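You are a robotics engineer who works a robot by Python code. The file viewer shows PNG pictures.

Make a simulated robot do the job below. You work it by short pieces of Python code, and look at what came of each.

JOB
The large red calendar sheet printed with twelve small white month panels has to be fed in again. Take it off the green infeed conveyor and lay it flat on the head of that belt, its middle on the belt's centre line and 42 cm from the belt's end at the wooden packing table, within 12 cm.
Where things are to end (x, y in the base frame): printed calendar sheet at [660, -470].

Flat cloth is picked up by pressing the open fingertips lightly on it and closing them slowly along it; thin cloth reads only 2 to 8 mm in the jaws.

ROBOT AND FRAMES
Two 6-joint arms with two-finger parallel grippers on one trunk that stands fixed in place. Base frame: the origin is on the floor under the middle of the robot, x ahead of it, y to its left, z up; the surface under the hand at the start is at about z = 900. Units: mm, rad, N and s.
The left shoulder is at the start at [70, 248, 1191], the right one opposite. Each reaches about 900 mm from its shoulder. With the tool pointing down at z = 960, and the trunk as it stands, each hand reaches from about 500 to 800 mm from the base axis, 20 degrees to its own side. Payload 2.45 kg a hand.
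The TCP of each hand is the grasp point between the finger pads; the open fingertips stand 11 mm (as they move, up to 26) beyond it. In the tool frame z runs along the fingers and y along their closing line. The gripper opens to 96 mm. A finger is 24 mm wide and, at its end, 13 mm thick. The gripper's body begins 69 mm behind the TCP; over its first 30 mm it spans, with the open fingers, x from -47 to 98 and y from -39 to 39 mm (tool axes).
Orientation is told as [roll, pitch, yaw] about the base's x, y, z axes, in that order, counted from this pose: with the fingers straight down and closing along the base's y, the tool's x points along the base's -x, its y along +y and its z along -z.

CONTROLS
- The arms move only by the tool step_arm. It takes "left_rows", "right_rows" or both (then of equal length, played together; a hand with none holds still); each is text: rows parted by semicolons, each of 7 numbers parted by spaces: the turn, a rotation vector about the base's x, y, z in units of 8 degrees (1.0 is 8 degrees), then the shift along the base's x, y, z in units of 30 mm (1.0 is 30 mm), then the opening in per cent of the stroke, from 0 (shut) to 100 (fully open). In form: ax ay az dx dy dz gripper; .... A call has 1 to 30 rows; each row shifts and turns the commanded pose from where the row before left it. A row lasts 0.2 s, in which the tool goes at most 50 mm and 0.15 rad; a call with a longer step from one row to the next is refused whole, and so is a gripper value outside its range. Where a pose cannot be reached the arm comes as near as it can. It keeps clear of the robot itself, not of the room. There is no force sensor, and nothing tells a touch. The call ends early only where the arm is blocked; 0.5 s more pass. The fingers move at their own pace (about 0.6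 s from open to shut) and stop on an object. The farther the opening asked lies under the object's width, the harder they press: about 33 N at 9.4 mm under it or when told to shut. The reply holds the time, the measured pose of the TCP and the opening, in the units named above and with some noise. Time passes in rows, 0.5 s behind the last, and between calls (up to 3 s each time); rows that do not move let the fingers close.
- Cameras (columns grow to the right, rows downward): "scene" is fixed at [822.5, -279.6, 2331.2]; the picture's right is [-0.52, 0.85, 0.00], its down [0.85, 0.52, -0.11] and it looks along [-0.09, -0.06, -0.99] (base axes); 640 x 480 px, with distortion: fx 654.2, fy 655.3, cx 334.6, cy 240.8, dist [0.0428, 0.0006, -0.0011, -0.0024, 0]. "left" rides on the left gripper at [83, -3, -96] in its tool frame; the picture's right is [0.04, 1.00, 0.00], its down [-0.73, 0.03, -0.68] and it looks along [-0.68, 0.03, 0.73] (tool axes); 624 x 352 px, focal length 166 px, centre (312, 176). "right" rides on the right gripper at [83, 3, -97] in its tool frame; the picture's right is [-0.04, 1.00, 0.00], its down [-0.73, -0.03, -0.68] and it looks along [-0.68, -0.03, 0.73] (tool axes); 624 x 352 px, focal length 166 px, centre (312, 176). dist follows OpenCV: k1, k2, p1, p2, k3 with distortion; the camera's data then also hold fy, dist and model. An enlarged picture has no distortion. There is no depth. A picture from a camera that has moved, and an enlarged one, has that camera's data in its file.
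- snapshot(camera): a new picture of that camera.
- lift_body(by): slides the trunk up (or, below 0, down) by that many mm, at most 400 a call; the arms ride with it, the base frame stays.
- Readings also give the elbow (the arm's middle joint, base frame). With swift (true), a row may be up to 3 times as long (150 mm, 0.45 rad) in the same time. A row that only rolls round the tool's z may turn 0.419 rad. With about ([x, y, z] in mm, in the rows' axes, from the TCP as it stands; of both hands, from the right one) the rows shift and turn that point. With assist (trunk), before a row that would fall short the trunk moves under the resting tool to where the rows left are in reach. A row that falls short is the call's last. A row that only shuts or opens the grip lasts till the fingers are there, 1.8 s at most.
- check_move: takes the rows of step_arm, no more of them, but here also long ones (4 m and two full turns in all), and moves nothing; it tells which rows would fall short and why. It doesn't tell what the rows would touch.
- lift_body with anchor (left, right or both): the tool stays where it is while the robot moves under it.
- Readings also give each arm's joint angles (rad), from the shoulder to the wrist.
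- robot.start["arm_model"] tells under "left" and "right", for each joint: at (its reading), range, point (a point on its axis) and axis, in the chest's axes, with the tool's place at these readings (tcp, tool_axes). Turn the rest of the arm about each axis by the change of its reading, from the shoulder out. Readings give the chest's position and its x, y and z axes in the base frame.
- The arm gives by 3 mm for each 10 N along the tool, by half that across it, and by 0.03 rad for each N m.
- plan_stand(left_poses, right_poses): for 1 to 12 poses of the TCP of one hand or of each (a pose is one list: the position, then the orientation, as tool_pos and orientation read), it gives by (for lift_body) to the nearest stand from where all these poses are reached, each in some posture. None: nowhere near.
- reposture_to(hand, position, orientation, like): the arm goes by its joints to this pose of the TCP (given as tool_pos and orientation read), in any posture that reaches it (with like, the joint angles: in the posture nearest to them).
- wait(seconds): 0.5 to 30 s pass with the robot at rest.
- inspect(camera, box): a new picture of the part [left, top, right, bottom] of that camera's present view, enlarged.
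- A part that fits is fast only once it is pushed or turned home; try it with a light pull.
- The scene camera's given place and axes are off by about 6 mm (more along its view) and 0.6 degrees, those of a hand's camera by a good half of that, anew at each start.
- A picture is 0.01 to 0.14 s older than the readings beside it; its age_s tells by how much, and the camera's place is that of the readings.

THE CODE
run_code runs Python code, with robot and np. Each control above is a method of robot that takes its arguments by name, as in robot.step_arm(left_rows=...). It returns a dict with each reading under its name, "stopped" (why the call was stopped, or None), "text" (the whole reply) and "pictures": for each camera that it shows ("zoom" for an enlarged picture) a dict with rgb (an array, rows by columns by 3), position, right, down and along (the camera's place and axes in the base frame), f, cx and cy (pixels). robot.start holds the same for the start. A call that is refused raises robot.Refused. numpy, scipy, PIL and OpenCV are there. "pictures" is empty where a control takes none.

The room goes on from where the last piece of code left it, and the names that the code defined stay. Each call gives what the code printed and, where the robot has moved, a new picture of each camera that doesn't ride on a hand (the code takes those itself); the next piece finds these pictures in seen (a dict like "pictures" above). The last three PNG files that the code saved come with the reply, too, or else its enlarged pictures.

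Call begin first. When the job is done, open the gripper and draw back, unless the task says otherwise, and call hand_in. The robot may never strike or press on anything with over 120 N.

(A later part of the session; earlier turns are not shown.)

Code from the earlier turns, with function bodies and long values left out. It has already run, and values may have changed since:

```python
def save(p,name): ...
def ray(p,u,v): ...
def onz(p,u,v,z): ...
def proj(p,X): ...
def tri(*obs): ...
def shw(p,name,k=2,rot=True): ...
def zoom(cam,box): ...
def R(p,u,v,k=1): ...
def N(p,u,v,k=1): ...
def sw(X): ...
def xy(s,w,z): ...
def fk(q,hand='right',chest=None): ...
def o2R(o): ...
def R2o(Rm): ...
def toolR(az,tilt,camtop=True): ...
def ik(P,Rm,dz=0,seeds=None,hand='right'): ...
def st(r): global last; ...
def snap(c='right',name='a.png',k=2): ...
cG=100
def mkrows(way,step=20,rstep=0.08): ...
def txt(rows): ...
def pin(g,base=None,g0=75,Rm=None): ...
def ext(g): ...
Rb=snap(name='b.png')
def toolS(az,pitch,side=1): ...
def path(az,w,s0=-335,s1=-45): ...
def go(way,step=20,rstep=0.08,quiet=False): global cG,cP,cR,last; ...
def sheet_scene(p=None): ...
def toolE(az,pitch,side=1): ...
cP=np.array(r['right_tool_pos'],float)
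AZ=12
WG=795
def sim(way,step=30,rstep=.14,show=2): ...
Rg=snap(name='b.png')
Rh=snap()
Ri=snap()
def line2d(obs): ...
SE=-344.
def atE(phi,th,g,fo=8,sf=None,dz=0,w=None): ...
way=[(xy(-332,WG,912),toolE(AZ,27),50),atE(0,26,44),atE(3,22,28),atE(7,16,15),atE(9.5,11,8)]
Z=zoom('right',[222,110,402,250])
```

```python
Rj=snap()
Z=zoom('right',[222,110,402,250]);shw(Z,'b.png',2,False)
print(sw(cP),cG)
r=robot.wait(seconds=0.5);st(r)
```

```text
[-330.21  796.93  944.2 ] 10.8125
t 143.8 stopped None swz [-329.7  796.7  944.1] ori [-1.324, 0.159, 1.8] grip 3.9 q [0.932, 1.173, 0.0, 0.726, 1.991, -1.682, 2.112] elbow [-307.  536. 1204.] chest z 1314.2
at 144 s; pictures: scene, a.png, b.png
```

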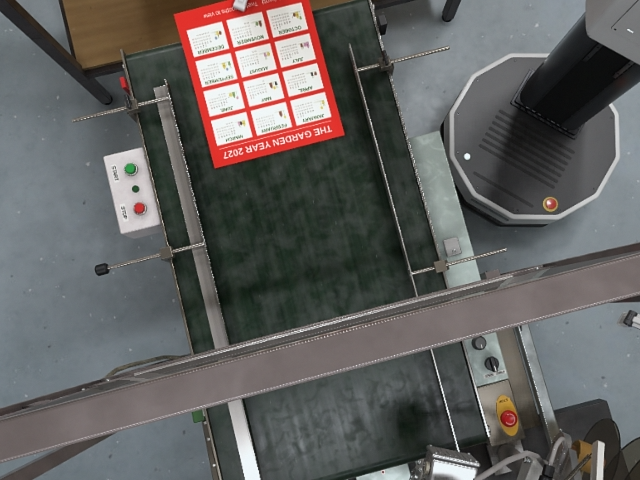

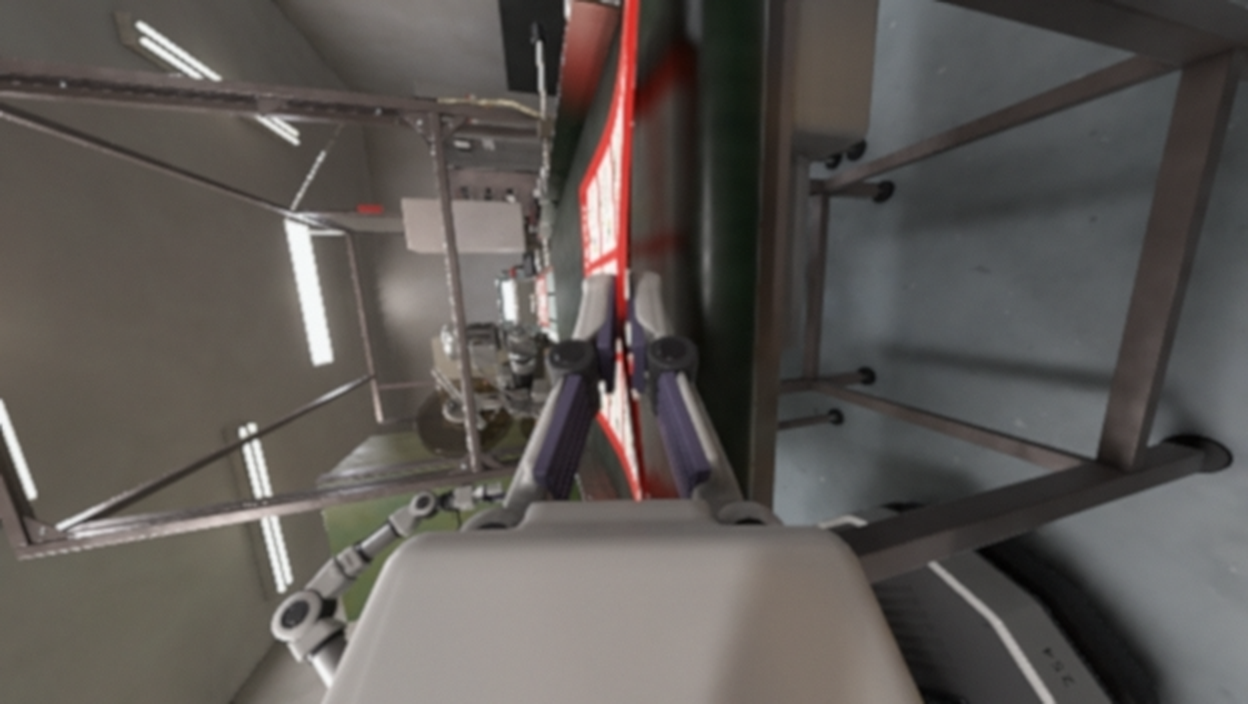

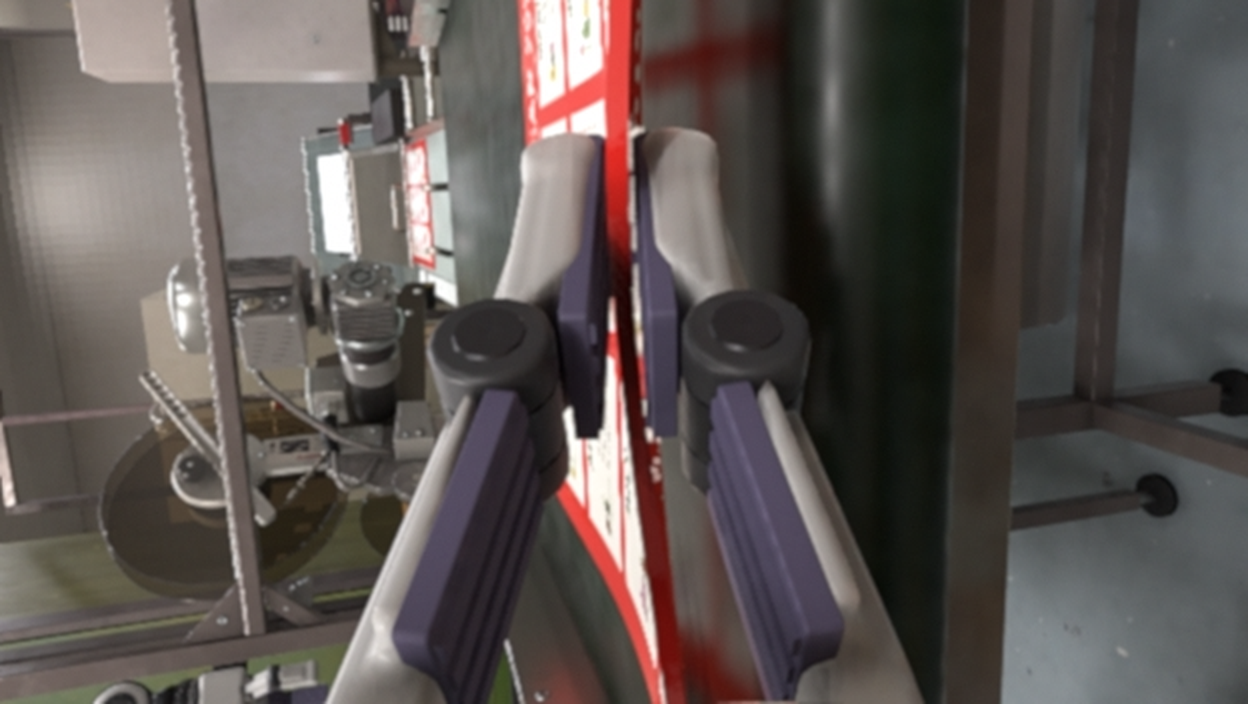

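```python
cG=0
way=[(xy(-320,WG+5,975),toolE(AZ,13),0),(xy(-290,WG+8,1010),toolE(AZ,3),0),(xy(-230,WG+10,1060),toolE(AZ,-10),0),(xy(-100,WG+10,1080),toolE(AZ,-10),0)]
sim(way,step=20,rstep=.08,show=3)
go(way[:1],step=6)
go(way[1:2],step=8,rstep=.04)
Rj=snap()
Lj=snap('left','b.png')
```

```text
rows 16
every row is in reach
0 [-325.  798.  960.] [ 1.01  1.2   0.    0.76  1.93 -1.67  2.12] elb [-310.  540. 1215.] wrist [-491.  684. 1004.] cam [-448.  814.  989.]
3 [-300.  802.  998.] [ 1.26  1.26  0.    0.89  1.78 -1.68  2.13] elb [-317.  545. 1249.] wrist [-471.  688. 1017.] cam [-426.  818. 1009.]
6 [-260.  804. 1035.] [ 1.55  1.34  0.    1.05  1.63 -1.62  2.12] elb [-331.  541. 1281.] wrist [-432.  690. 1025.] cam [-386.  820. 1024.]
9 [-211.  805. 1063.] [ 1.84  1.42  0.    1.22  1.48 -1.48  2.07] elb [-352.  529. 1299.] wrist [-381.  691. 1033.] cam [-336.  821. 1038.]
12 [-156.  805. 1071.] [ 1.99  1.43  0.    1.36  1.45 -1.32  1.97] elb [-352.  529. 1308.] wrist [-325.  691. 1042.] cam [-280.  821. 1046.]
15 [-100.  805. 1080.] [ 1.99  1.33  0.    1.46  1.58 -1.3   1.86] elb [-323.  548. 1323.] wrist [-270.  691. 1050.] cam [-224.  821. 1055.]
t 144.7 stopped stopped in row 3 (right hand): the arm was blocked; the commanded pose is now the measured one swz [-328.3  795.2  950. ] ori [-1.332, 0.159, 1.795] grip 2.8 q [0.97, 1.187, 0.0, 0.754, 1.958, -1.681, 2.098] elbow [-308.  541. 1211.] chest z 1314.2
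time_s: 144.7
left_tool_pos: [565.7, 246.9, 1113.9]
left_orientation: [0.002, 0.001, 0.0]
left_gripper_width: 95.8
left_joint angles: [2.361, 0.005, 0.0, 1.752, -0.005, -0.607, 0.002]
left_elbow: [356.0, 251.6, 1563.9]
right_tool_pos: [338.0, -791.1, 950.0]
right_orientation: [-1.332, 0.159, 1.795]
right_gripper_width: 2.8
right_joint angles: [0.97, 1.187, 0.0, 0.754, 1.958, -1.681, 2.098]
right_elbow: [170.7, -598.7, 1211.2]
right joints allow a turn about the tool's z of: [0.873, -5.061]
trunk travel left (down, up): [-799.0, 41.0]
chest position: [2.7, -3.3, 1314.2]
chest axes: [[1.0, 0.0001, -0.0031], [-0.0001, 1.0, 0.0024], [0.0031, -0.0024, 1.0]]
stopped in row 3 (right hand): the arm was blocked; the commanded pose is now the measured one
Traceback (most recent call last):
  File "code44", line 5, in <module>
    go(way[:1],step=6)
    ~~^^^^^^^^^^^^^^^^
  File "code29", line 8, in go
    st(r);print(r['text']);cP=np.array(r['right_tool_pos'],float);cR=o2R(r['right_orientation']);cG=rows[i][6];raise RuntimeError('stopped')
                                                                                                               ^^^^^^^^^^^^^^^^^^^^^^^^^^^^^
RuntimeError: stopped
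at 145 s; pictures: scene
```

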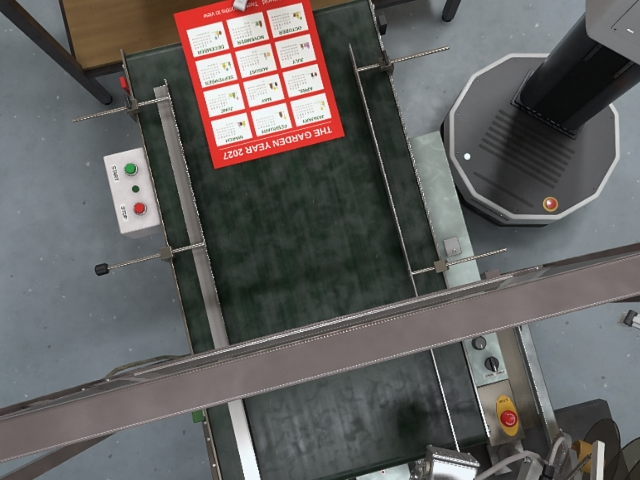

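```python
Z=zoom('right',[262,120,362,220]);shw(Z,'b.png',2,False)
Z2=zoom('scene',[180,0,320,70]);shw(Z2,'a.png',2,False)
for n,(u,v) in dict(green_top=(520,480),green_bot=(520,468),red_top=(650,475),red_bot=(650,462)).items(): print(n,[sw(onz(*N(Rb,u,v,2),z)).round() for z in (882,910,940)])
```

```text
green_top [array([-603.,  555.,  882.]), array([-547.,  576.,  910.]), array([-487.,  598.,  940.])]
green_bot [array([-562.,  566.,  882.]), array([-510.,  585.,  910.]), array([-454.,  607.,  940.])]
red_top [array([-595.,  781.,  882.]), array([-539.,  779.,  910.]), array([-480.,  776.,  940.])]
red_bot [array([-551.,  780.,  882.]), array([-500.,  778.,  910.]), array([-445.,  776.,  940.])]
at 152 s; pictures: b.png, a.png
```

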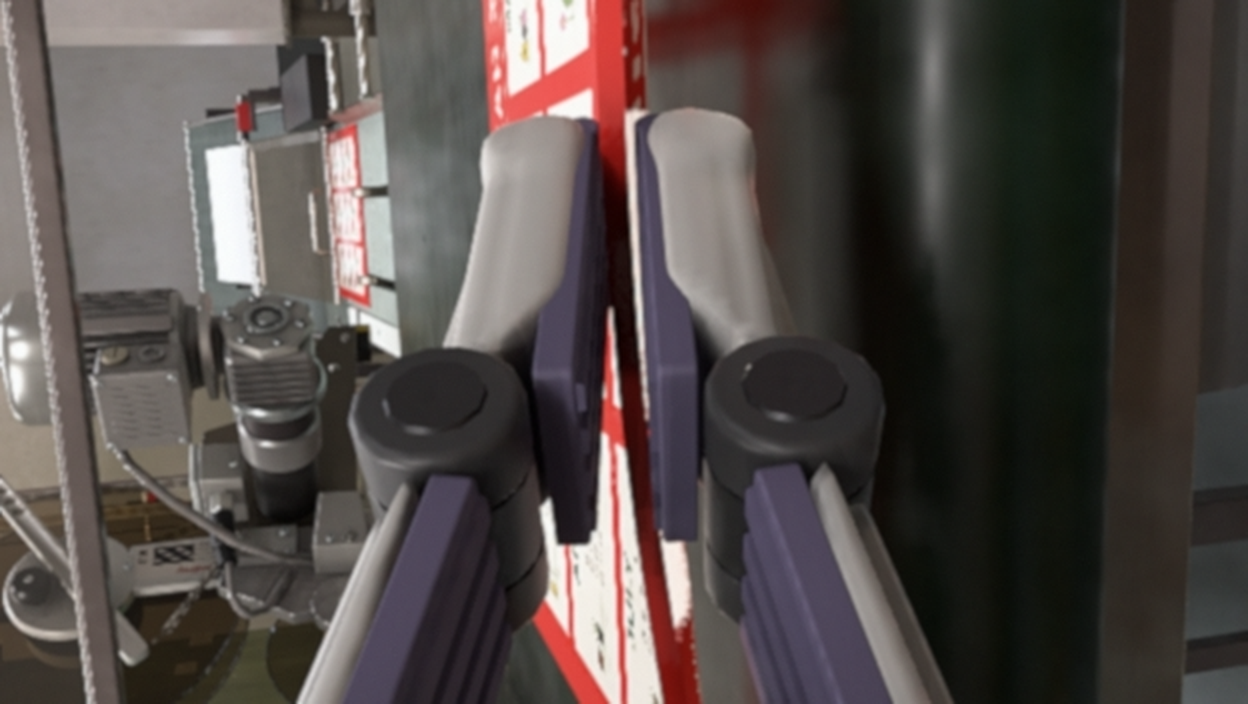

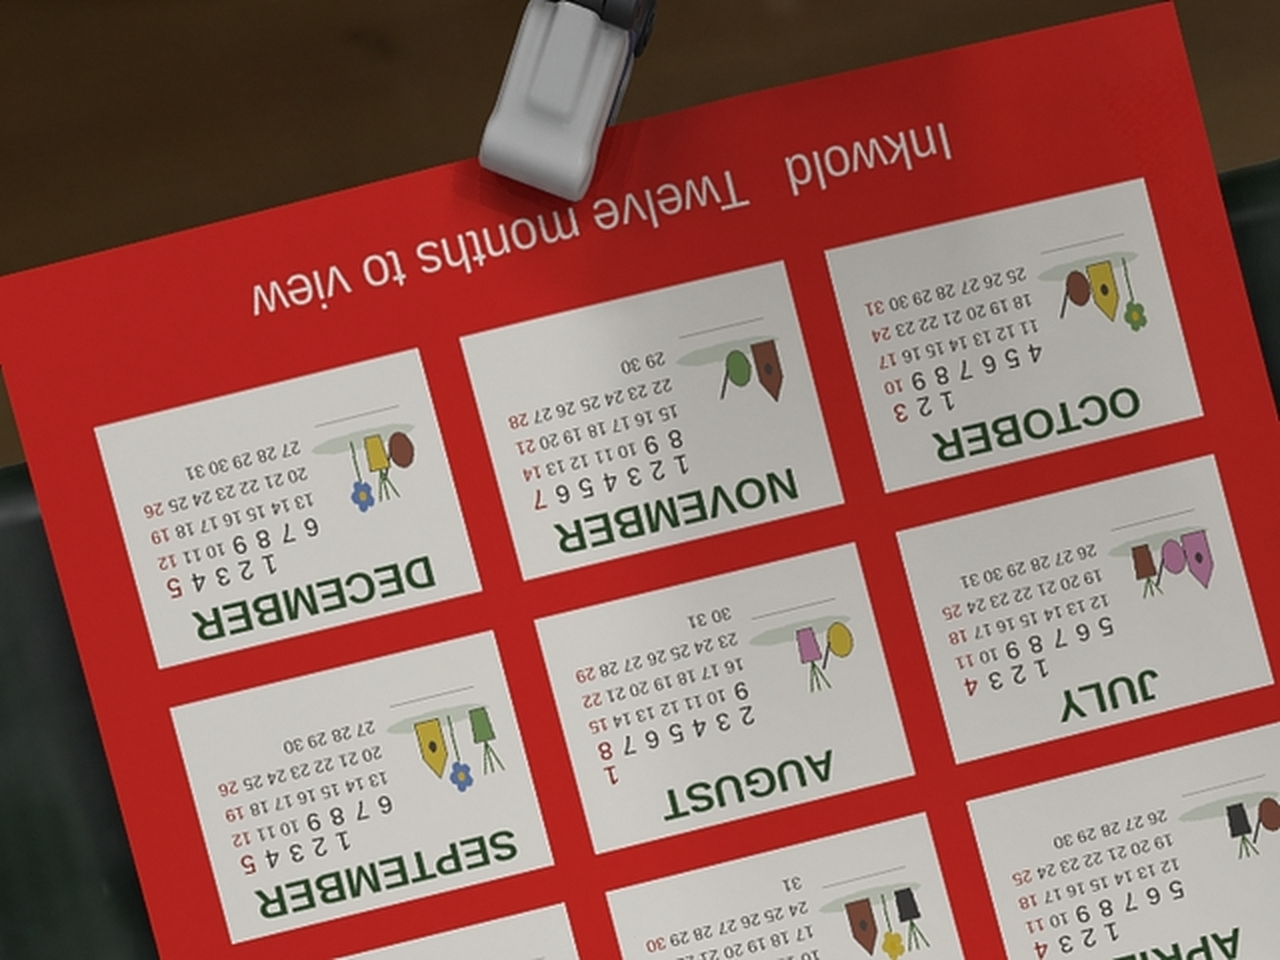

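```python
for n,(u,v),z in (('tipL',(482,160),952),('tipR',(583,198),950),('edgeL',(478,160),948),('edgeR',(612,125),948)): print(n,sw(onz(*N(Z2,u,v,2),z)))
cG=16
go([(None,None,16,1)])
Z=zoom('right',[222,110,402,250]);shw(Z,'b.png',2,False)
Z2=zoom('scene',[180,0,320,70]);shw(Z2,'a.png',2,False)
```

```text
tipL [-320.38  835.93  952.  ]
tipR [-306.13  814.73  950.  ]
edgeL [-322.63  837.02  948.  ]
edgeR [-323.26  803.75  948.  ]
t 157.2 stopped stopped in row 1 (right hand): the arm was blocked; the commanded pose is now the measured one swz [-325.4  797.1  943.2] ori [-1.332, 0.154, 1.799] grip 6.2 q [0.937, 1.168, 0.0, 0.73, 1.995, -1.684, 2.114] elbow [-307.  540. 1203.] chest z 1314.2
time_s: 157.2
left_tool_pos: [565.7, 246.9, 1113.9]
left_orientation: [0.002, 0.001, 0.0]
left_gripper_width: 95.8
left_joint angles: [2.36, 0.005, 0.0, 1.752, -0.005, -0.607, 0.002]
left_elbow: [356.0, 251.6, 1563.9]
right_tool_pos: [341.4, -790.4, 943.2]
right_orientation: [-1.332, 0.154, 1.799]
right_gripper_width: 6.2
right_joint angles: [0.937, 1.168, 0.0, 0.73, 1.995, -1.684, 2.114]
right_elbow: [170.8, -596.8, 1202.7]
right joints allow a turn about the tool's z of: [0.873, -5.061]
trunk travel left (down, up): [-799.0, 41.0]
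chest position: [2.7, -3.2, 1314.2]
chest axes: [[1.0, 0.0, -0.003], [0.0, 1.0, 0.0023], [0.003, -0.0023, 1.0]]
stopped in row 1 (right hand): the arm was blocked; the commanded pose is now the measured one
Traceback (most recent call last):
  File "code46", line 4, in <module>
    go([(None,None,16,1)])
    ~~^^^^^^^^^^^^^^^^^^^^
  File "code29", line 8, in go
    st(r);print(r['text']);cP=np.array(r['right_tool_pos'],float);cR=o2R(r['right_orientation']);cG=rows[i][6];raise RuntimeError('stopped')
                                                                                                               ^^^^^^^^^^^^^^^^^^^^^^^^^^^^^
RuntimeError: stopped
at 157 s; pictures: scene
```

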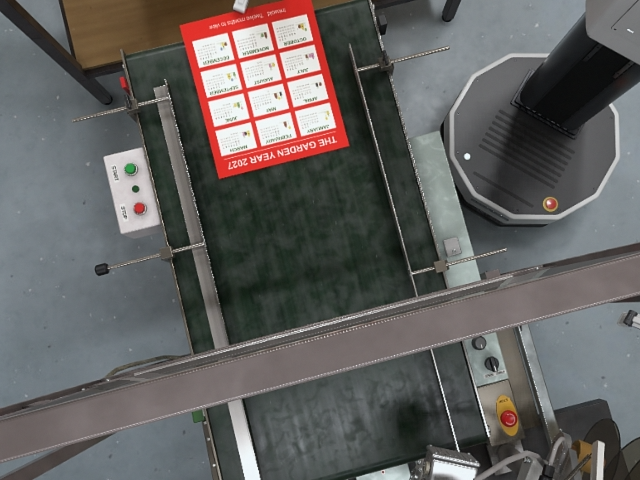

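```python
Z=zoom('right',[222,110,402,250]);shw(Z,'b.png',2,False)
Z2=zoom('scene',[150,0,390,180]);shw(Z2,'a.png',2,False)
Rj=snap(name='c.png')
print(sheet_scene())
```

```text
(((-156.2825927734375, 812.2565307617188), (304.7489929199219, 365.61822509765625), 89.87232208251953), array([[-339.43,  660.29],
       [  26.19,  659.48],
       [  26.87,  964.22],
       [-338.75,  965.04]], dtype=float32))
at 158 s; pictures: b.png, a.png, c.png
```

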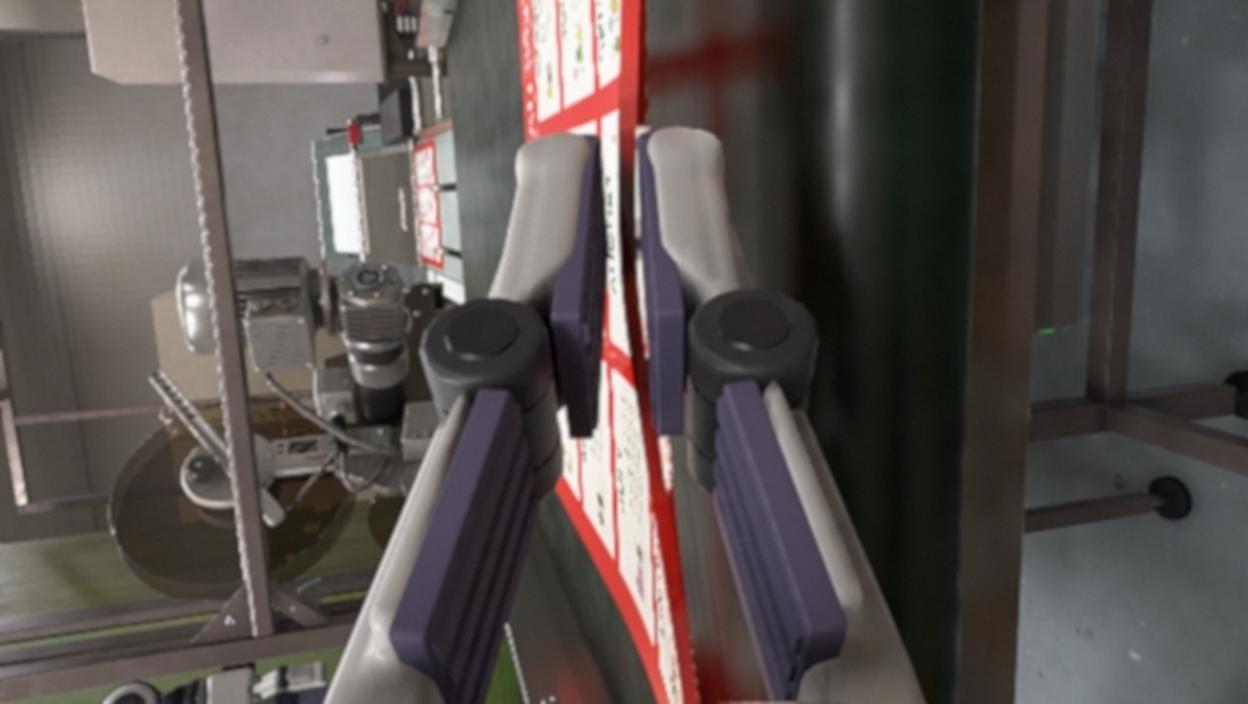

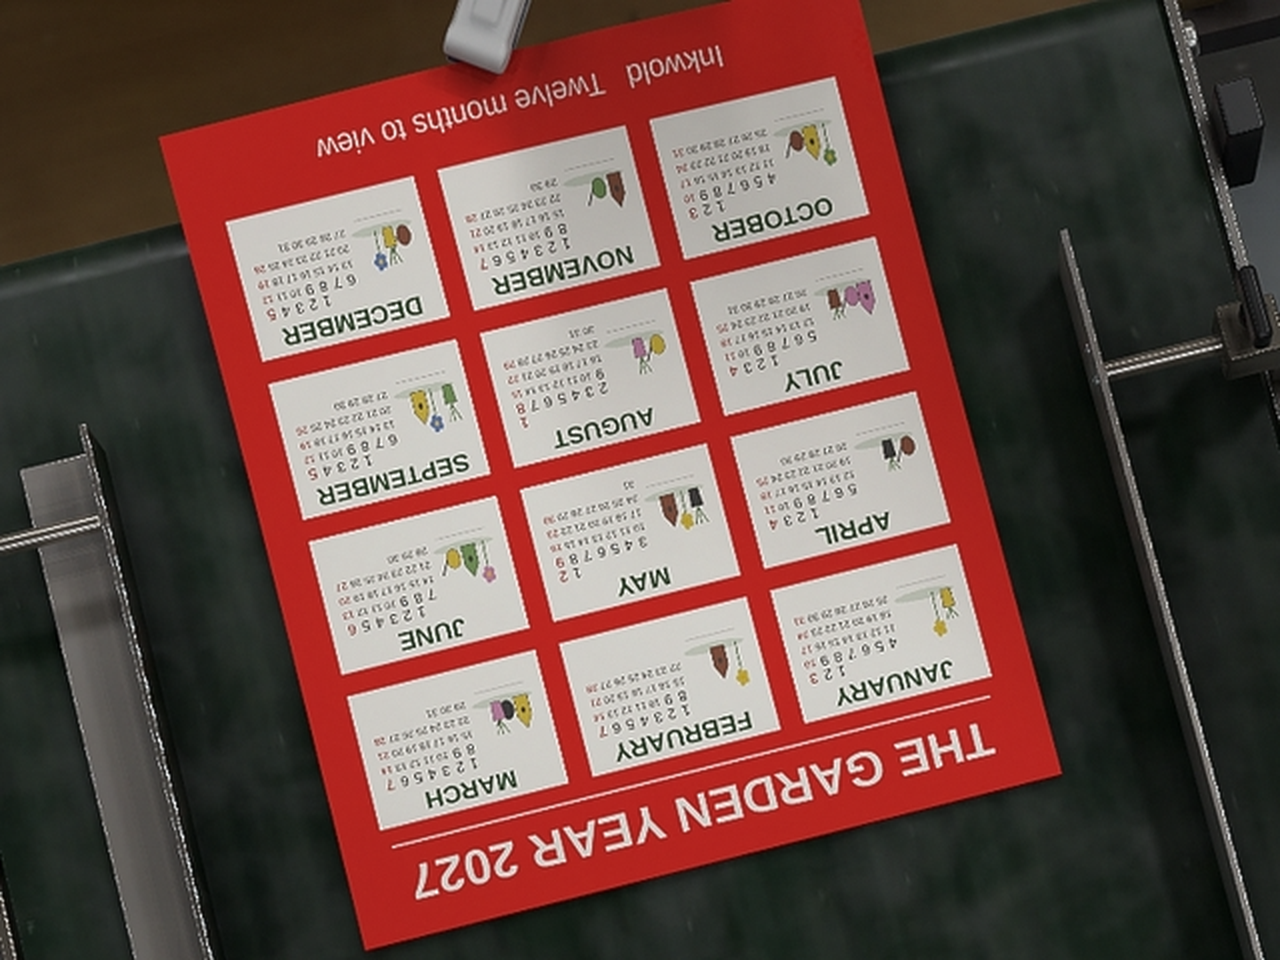

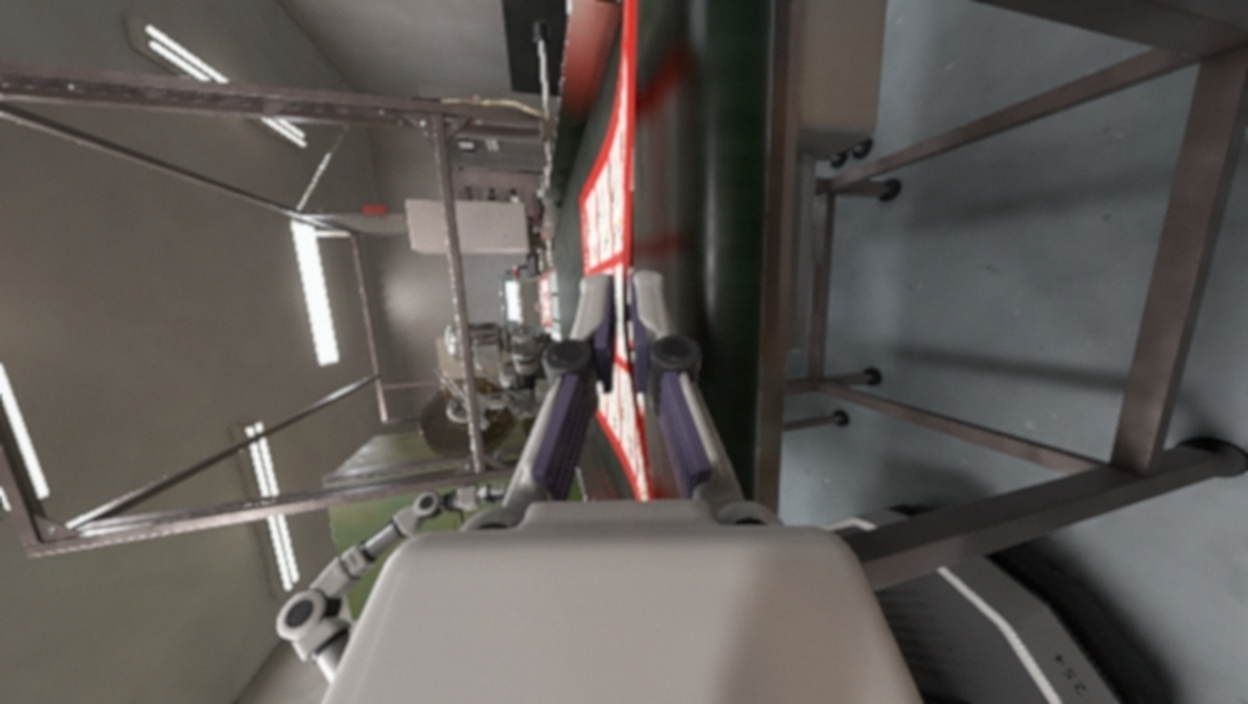

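```python
cG=7
go([(cP+[0,0,-3],None,13,2)])
go([(xy(-326,797,929),toolE(AZ,13),13)],step=4)
Z2=zoom('scene',[150,0,390,180]);shw(Z2,'a.png',2,False)
print(sheet_scene())
go([(xy(-304,797,929),toolE(AZ,13),13)],step=6)
Z3=zoom('scene',[150,0,390,180]);shw(Z3,'b.png',2,False)
print(sheet_scene())
Z=zoom('right',[222,110,402,250]);shw(Z,'c.png',2,False)
```

```text
t 158.3 stopped None swz [-326.3  797.4  942. ] ori [-1.331, 0.154, 1.799] grip 12.6 q [0.916, 1.161, 0.0, 0.717, 2.014, -1.688, 2.122] elbow [-306.  537. 1195.] chest z 1314.2
  cmd [-325.4  797.1  940.2] err [-0.9  0.3  1.8] rot err [ 1. -1. -0.] g 12.6
t 159.4 stopped None swz [-326.3  798.   930.5] ori [-1.379, 0.122, 1.796] grip 12.3 q [0.693, 1.084, 0.0, 0.546, 2.258, -1.738, 2.25] elbow [-304.  519. 1159.] chest z 1314.2
  cmd [-326.  797.  929.] err [-0.3  1.   1.5] rot err [3. 0. 4.] g 12.3
(((-153.29708862304688, 811.899658203125), (301.3223571777344, 360.4971008300781), 89.73037719726562), array([[-334.25,  662.09],
       [  26.24,  660.39],
       [  27.66,  961.71],
       [-332.83,  963.41]], dtype=float32))
t 160.7 stopped None swz [-305.2  797.5  930.4] ori [-1.378, 0.124, 1.791] grip 12.6 q [0.88, 1.107, 0.0, 0.71, 2.098, -1.716, 2.138] elbow [-289.  539. 1183.] chest z 1314.2
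  cmd [-304.  797.  929.] err [-1.2  0.5  1.4] rot err [ 2. -2. -1.] g 12.6
(((-154.42245483398438, 811.9282836914062), (302.4499816894531, 362.76251220703125), 89.74740600585938), array([[-336.47,  661.5 ],
       [  26.29,  659.91],
       [  27.62,  962.35],
       [-335.14,  963.95]], dtype=float32))
at 161 s; pictures: scene, a.png, b.png, c.png
```

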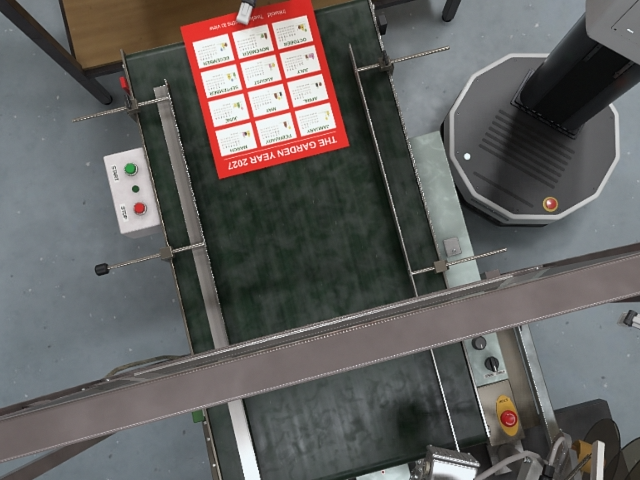

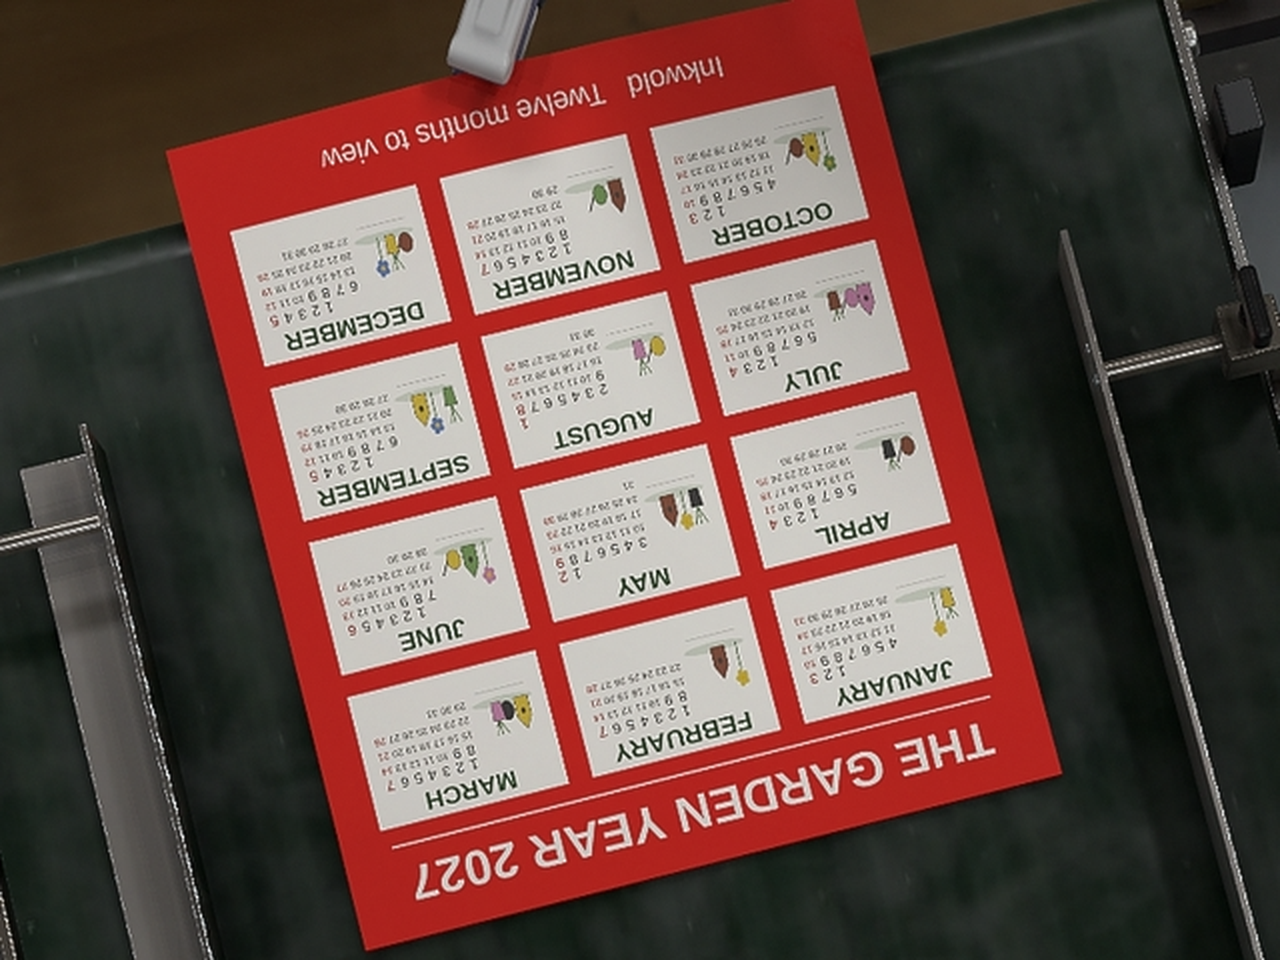

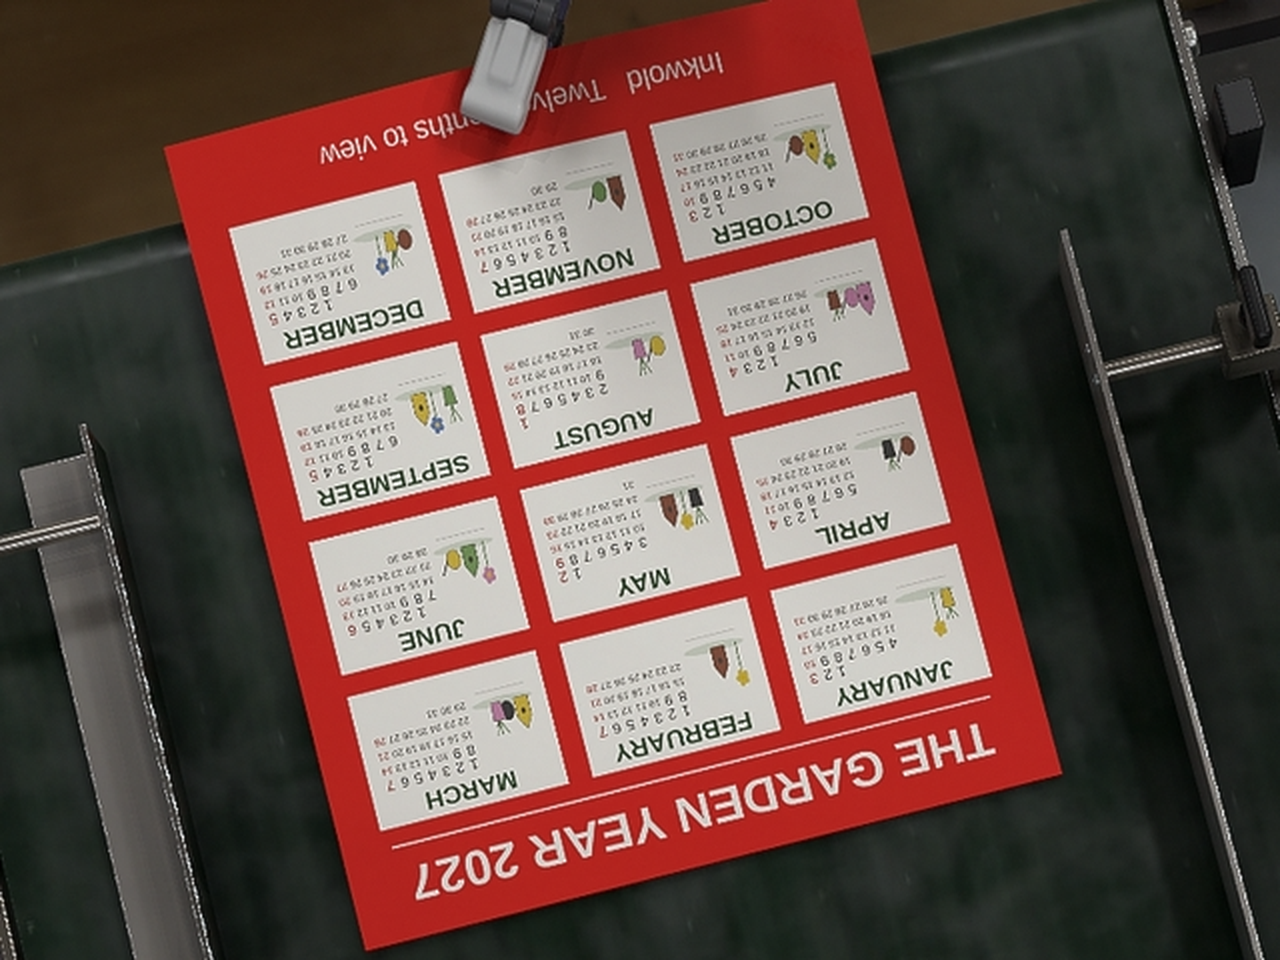

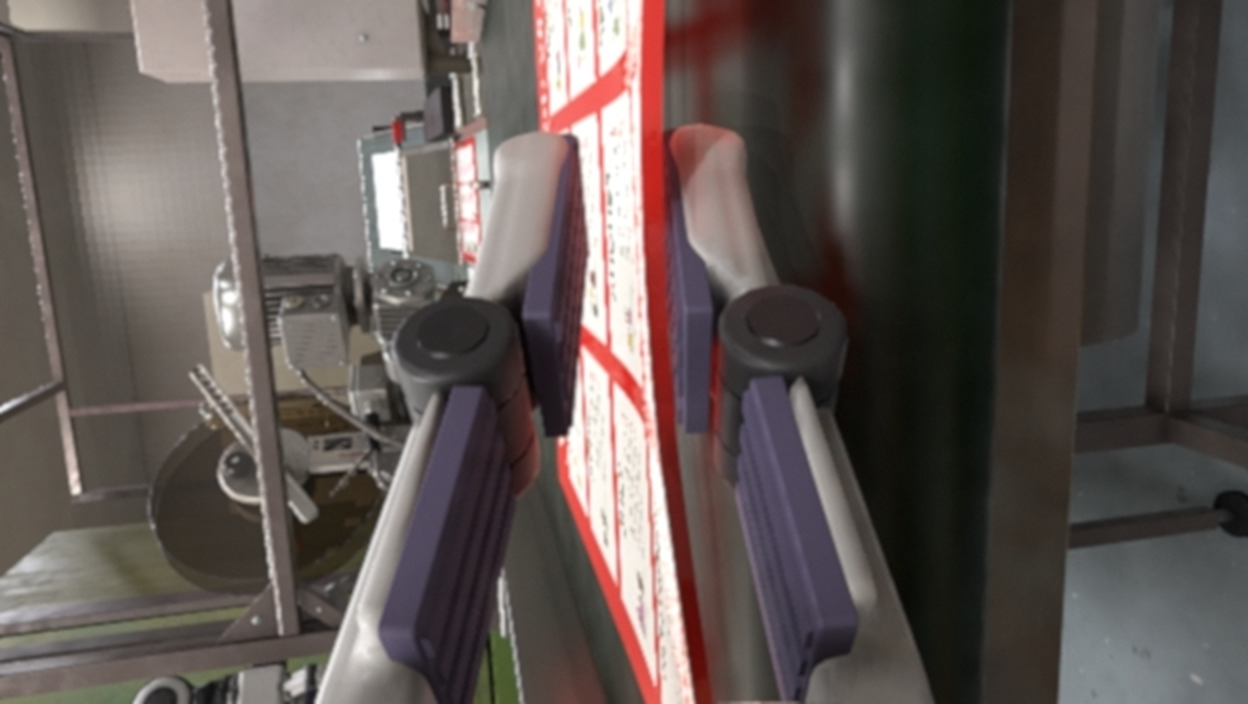

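```python
go([(xy(-294,797,931),toolE(AZ,13),13)],step=5)
go([(xy(-294,797,934),toolE(AZ,13),9.2,2),(xy(-294,797,937),toolE(AZ,13),5.5,3)])
Z3=zoom('scene',[150,0,390,180]);shw(Z3,'b.png',2,False)
print(sheet_scene())
Z=zoom('right',[262,120,362,220]);shw(Z,'c.png',2,False)
```

```text
t 161.8 stopped None swz [-294.8  796.7  930.4] ori [-1.379, 0.123, 1.793] grip 12.6 q [0.955, 1.119, 0.0, 0.771, 2.032, -1.696, 2.096] elbow [-289.  542. 1192.] chest z 1314.2
  cmd [-294.  797.  931.] err [-0.8 -0.3 -0.6] rot err [ 2. -1.  1.] g 12.6
t 163.4 stopped None swz [-294.8  795.9  937.4] ori [-1.378, 0.127, 1.792] grip 5.0 q [1.009, 1.141, 0.0, 0.81, 1.979, -1.684, 2.07] elbow [-289.  547. 1206.] chest z 1314.2
  cmd [-294.  797.  937.] err [-0.8 -1.1  0.4] rot err [-0. -4. -0.] g 5.0
(((-157.12783813476562, 812.2899169921875), (304.7525634765625, 367.36376953125), 89.88324737548828), array([[-341.12,  660.29],
       [  26.24,  659.54],
       [  26.86,  964.29],
       [-340.5 ,  965.04]], dtype=float32))
at 164 s; pictures: scene, b.png, c.png
```

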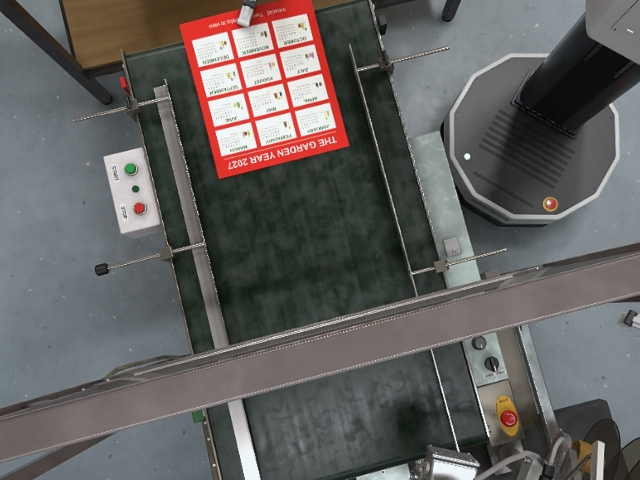

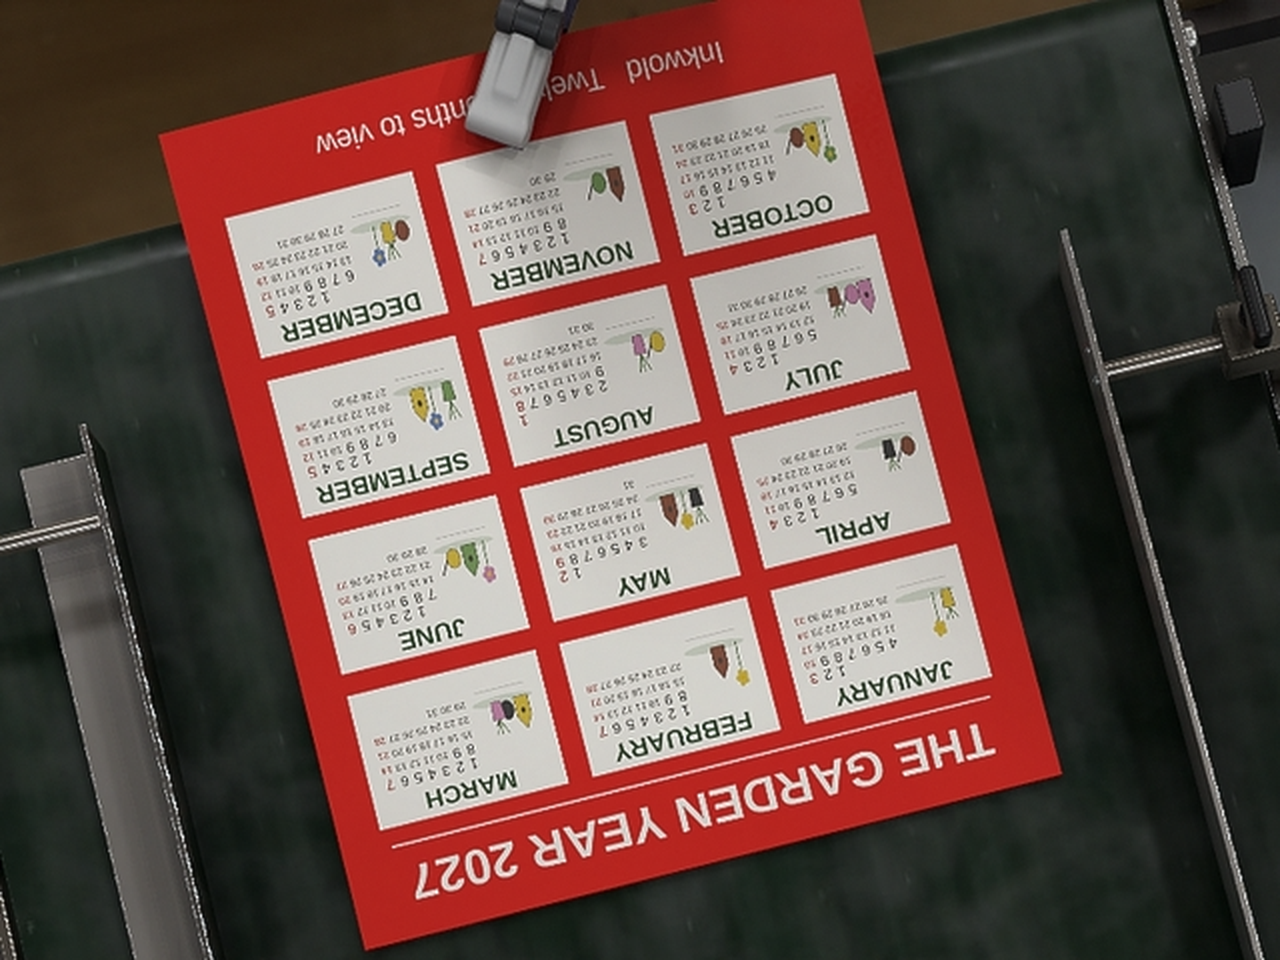

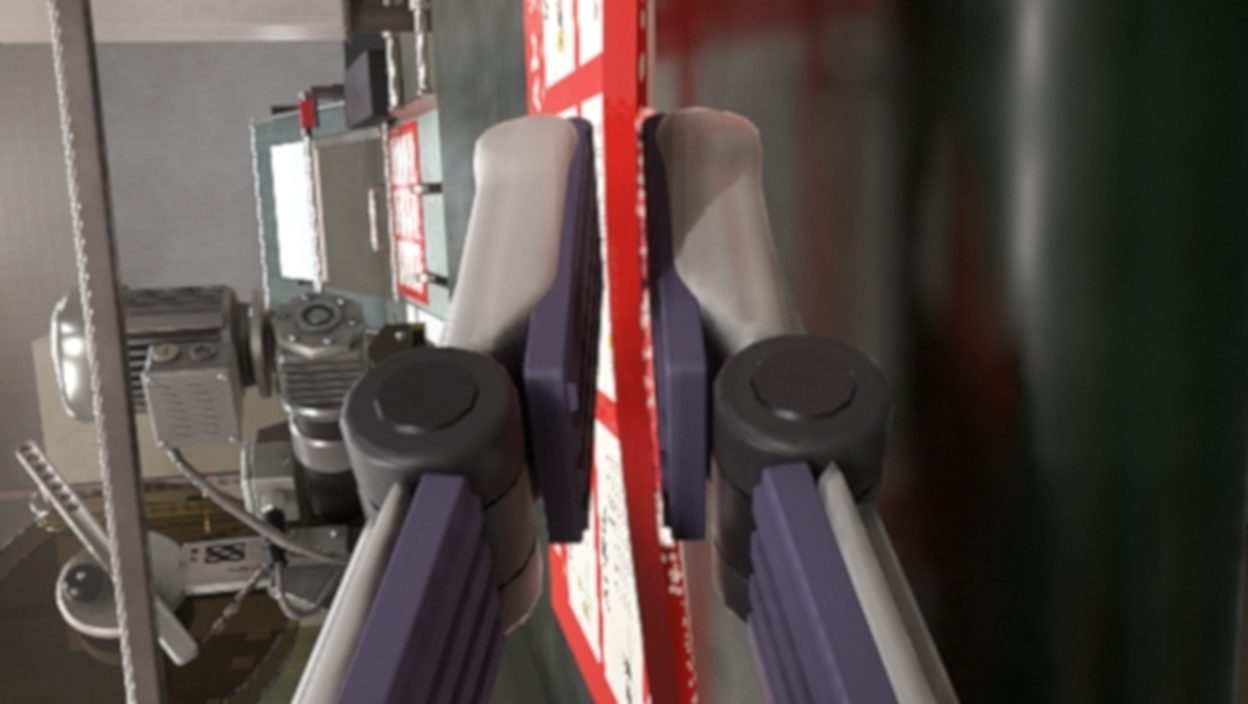

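```python
go([(xy(-280,800,1000),toolE(AZ,3),5.5)],step=7,rstep=.03)
Z3=zoom('scene',[150,0,390,180]);shw(Z3,'b.png',2,False)
Rj=snap()
```

```text
t 166.2 stopped None swz [-281.   800.   999.6] ori [-1.524, 0.032, 1.777] grip 5.8 q [1.335, 1.276, 0.0, 0.972, 1.749, -1.676, 2.089] elbow [-317.  544. 1259.] chest z 1314.2
  cmd [-280.  800. 1000.] err [-1.  -0.  -0.4] rot err [-1. -4. -4.] g 5.8
at 167 s; pictures: scene, b.png, a.png
```

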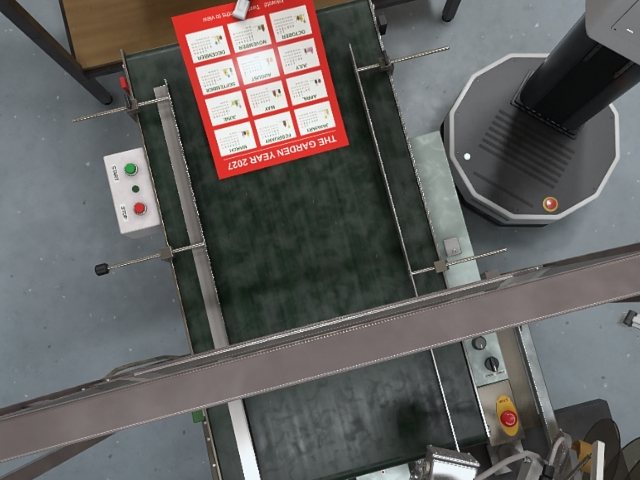

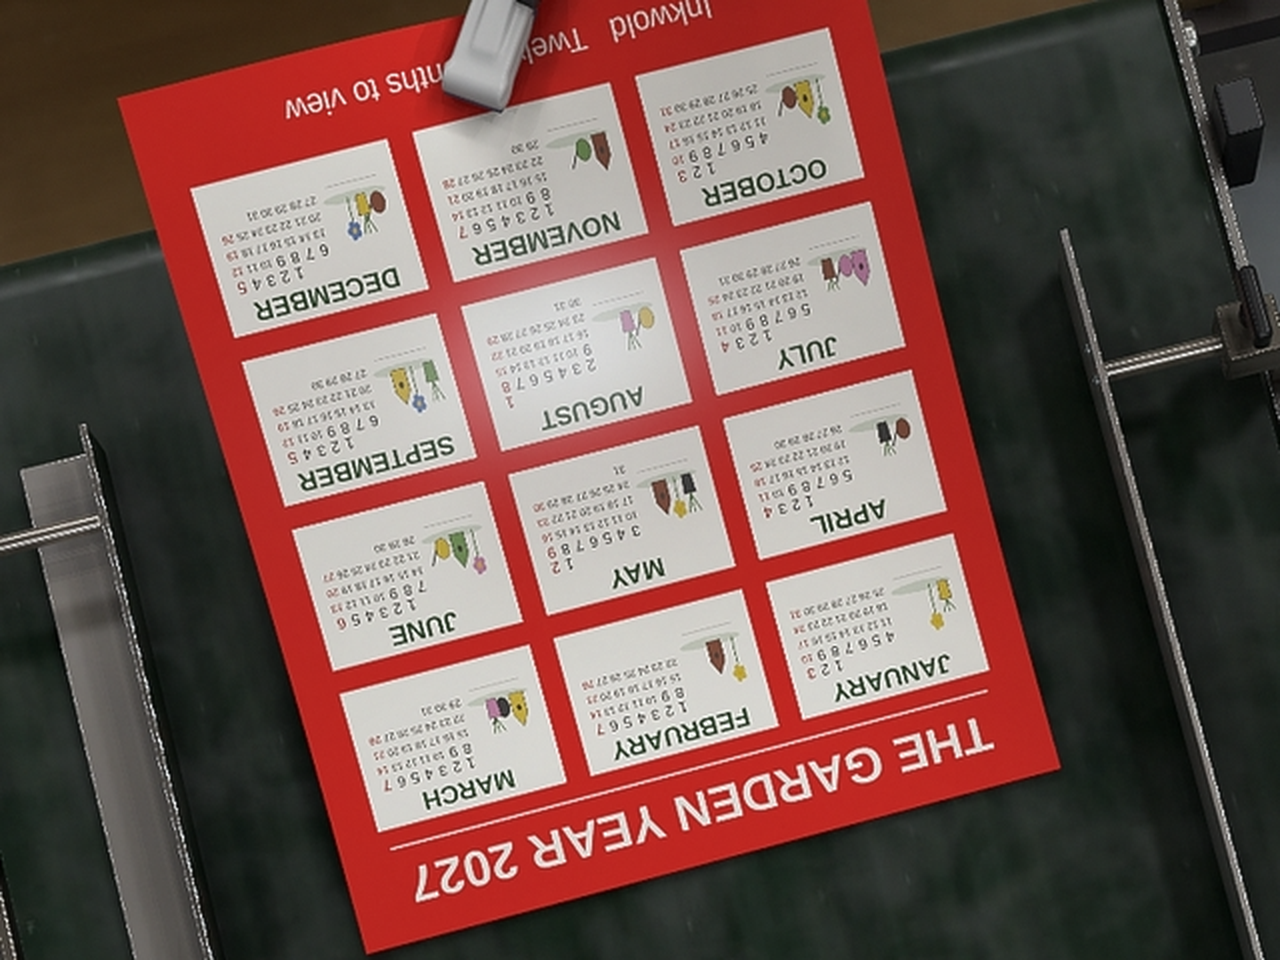

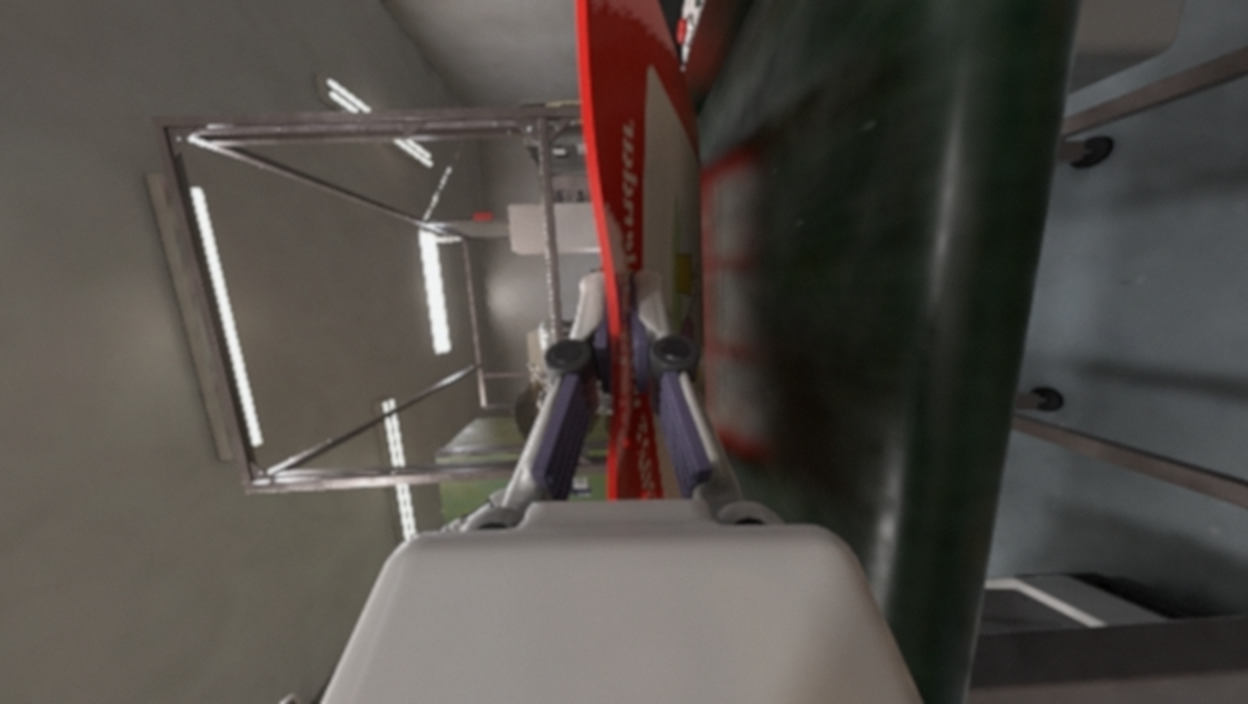

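```python
r=robot.lift_body(by=25,anchor='both');st(r)
cP=np.array(r['right_tool_pos'],float);cR=o2R(r['right_orientation'])
way=[(xy(-250,808,1060),toolE(AZ,-8),5.5),(xy(-200,812,1120),toolE(AZ,-15),5.5),(xy(-140,812,1170),toolE(AZ,-20),5.5),(xy(20,800,1170),toolE(AZ,-20),5.5)]
sim(way,step=20,rstep=.08,show=2)
```

```text
t 167.8 stopped None swz [-280.8  800.   999.5] ori [-1.525, 0.029, 1.776] grip 5.8 q [1.114, 1.169, 0.0, 0.874, 1.967, -1.768, 2.14] elbow [-294.  549. 1246.] chest z 1339.2
rows 21
right hand would fall short: row 8, 9, 10, 11, 12 (row 8: the arm can't take that pose from this posture; short by 11.0 mm and 0.017 rad; another posture of the arm reaches the last pose; with assist the robot looks for a place from which the rows are in reach)
0 [-273.  802. 1015.] [ 1.17  1.18  0.    0.9   1.94 -1.77  2.16] elb [-294.  554. 1255.] wrist [-445.  687. 1016.] cam [-400.  817. 1012.]
2 [-258.  806. 1045.] [ 1.34  1.23  0.    0.99  1.84 -1.75  2.16] elb [-302.  555. 1280.] wrist [-429.  692. 1029.] cam [-384.  821. 1030.]
4 [-238.  809. 1075.] [ 1.58  1.31  0.    1.1   1.68 -1.67  2.14] elb [-322.  548. 1308.] wrist [-407.  695. 1046.] cam [-362.  825. 1051.]
6 [-212.  811. 1105.] [ 1.93  1.46  0.    1.22  1.44 -1.45  2.12] elb [-361.  522. 1324.] wrist [-380.  697. 1066.] cam [-335.  827. 1073.]
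7 fail
8 fail
9 fail
10 fail
11 fail
12 fail
13 fail
14 fail
16 [ -51.  805. 1170.] [ 2.17  1.32  0.    1.6   1.65 -1.27  1.85] elb [-324.  547. 1365.] wrist [-213.  691. 1111.] cam [-169.  821. 1124.]
18 [ -16.  803. 1170.] [ 2.08  1.18  0.    1.63  1.8  -1.37  1.8 ] elb [-278.  569. 1382.] wrist [-177.  689. 1111.] cam [-134.  818. 1124.]
20 [  20.  800. 1170.] [ 2.02  1.05  0.    1.65  1.93 -1.45  1.77] elb [-234.  583. 1392.] wrist [-142.  686. 1111.] cam [ -98.  816. 1124.]
at 168 s; pictures: scene
```

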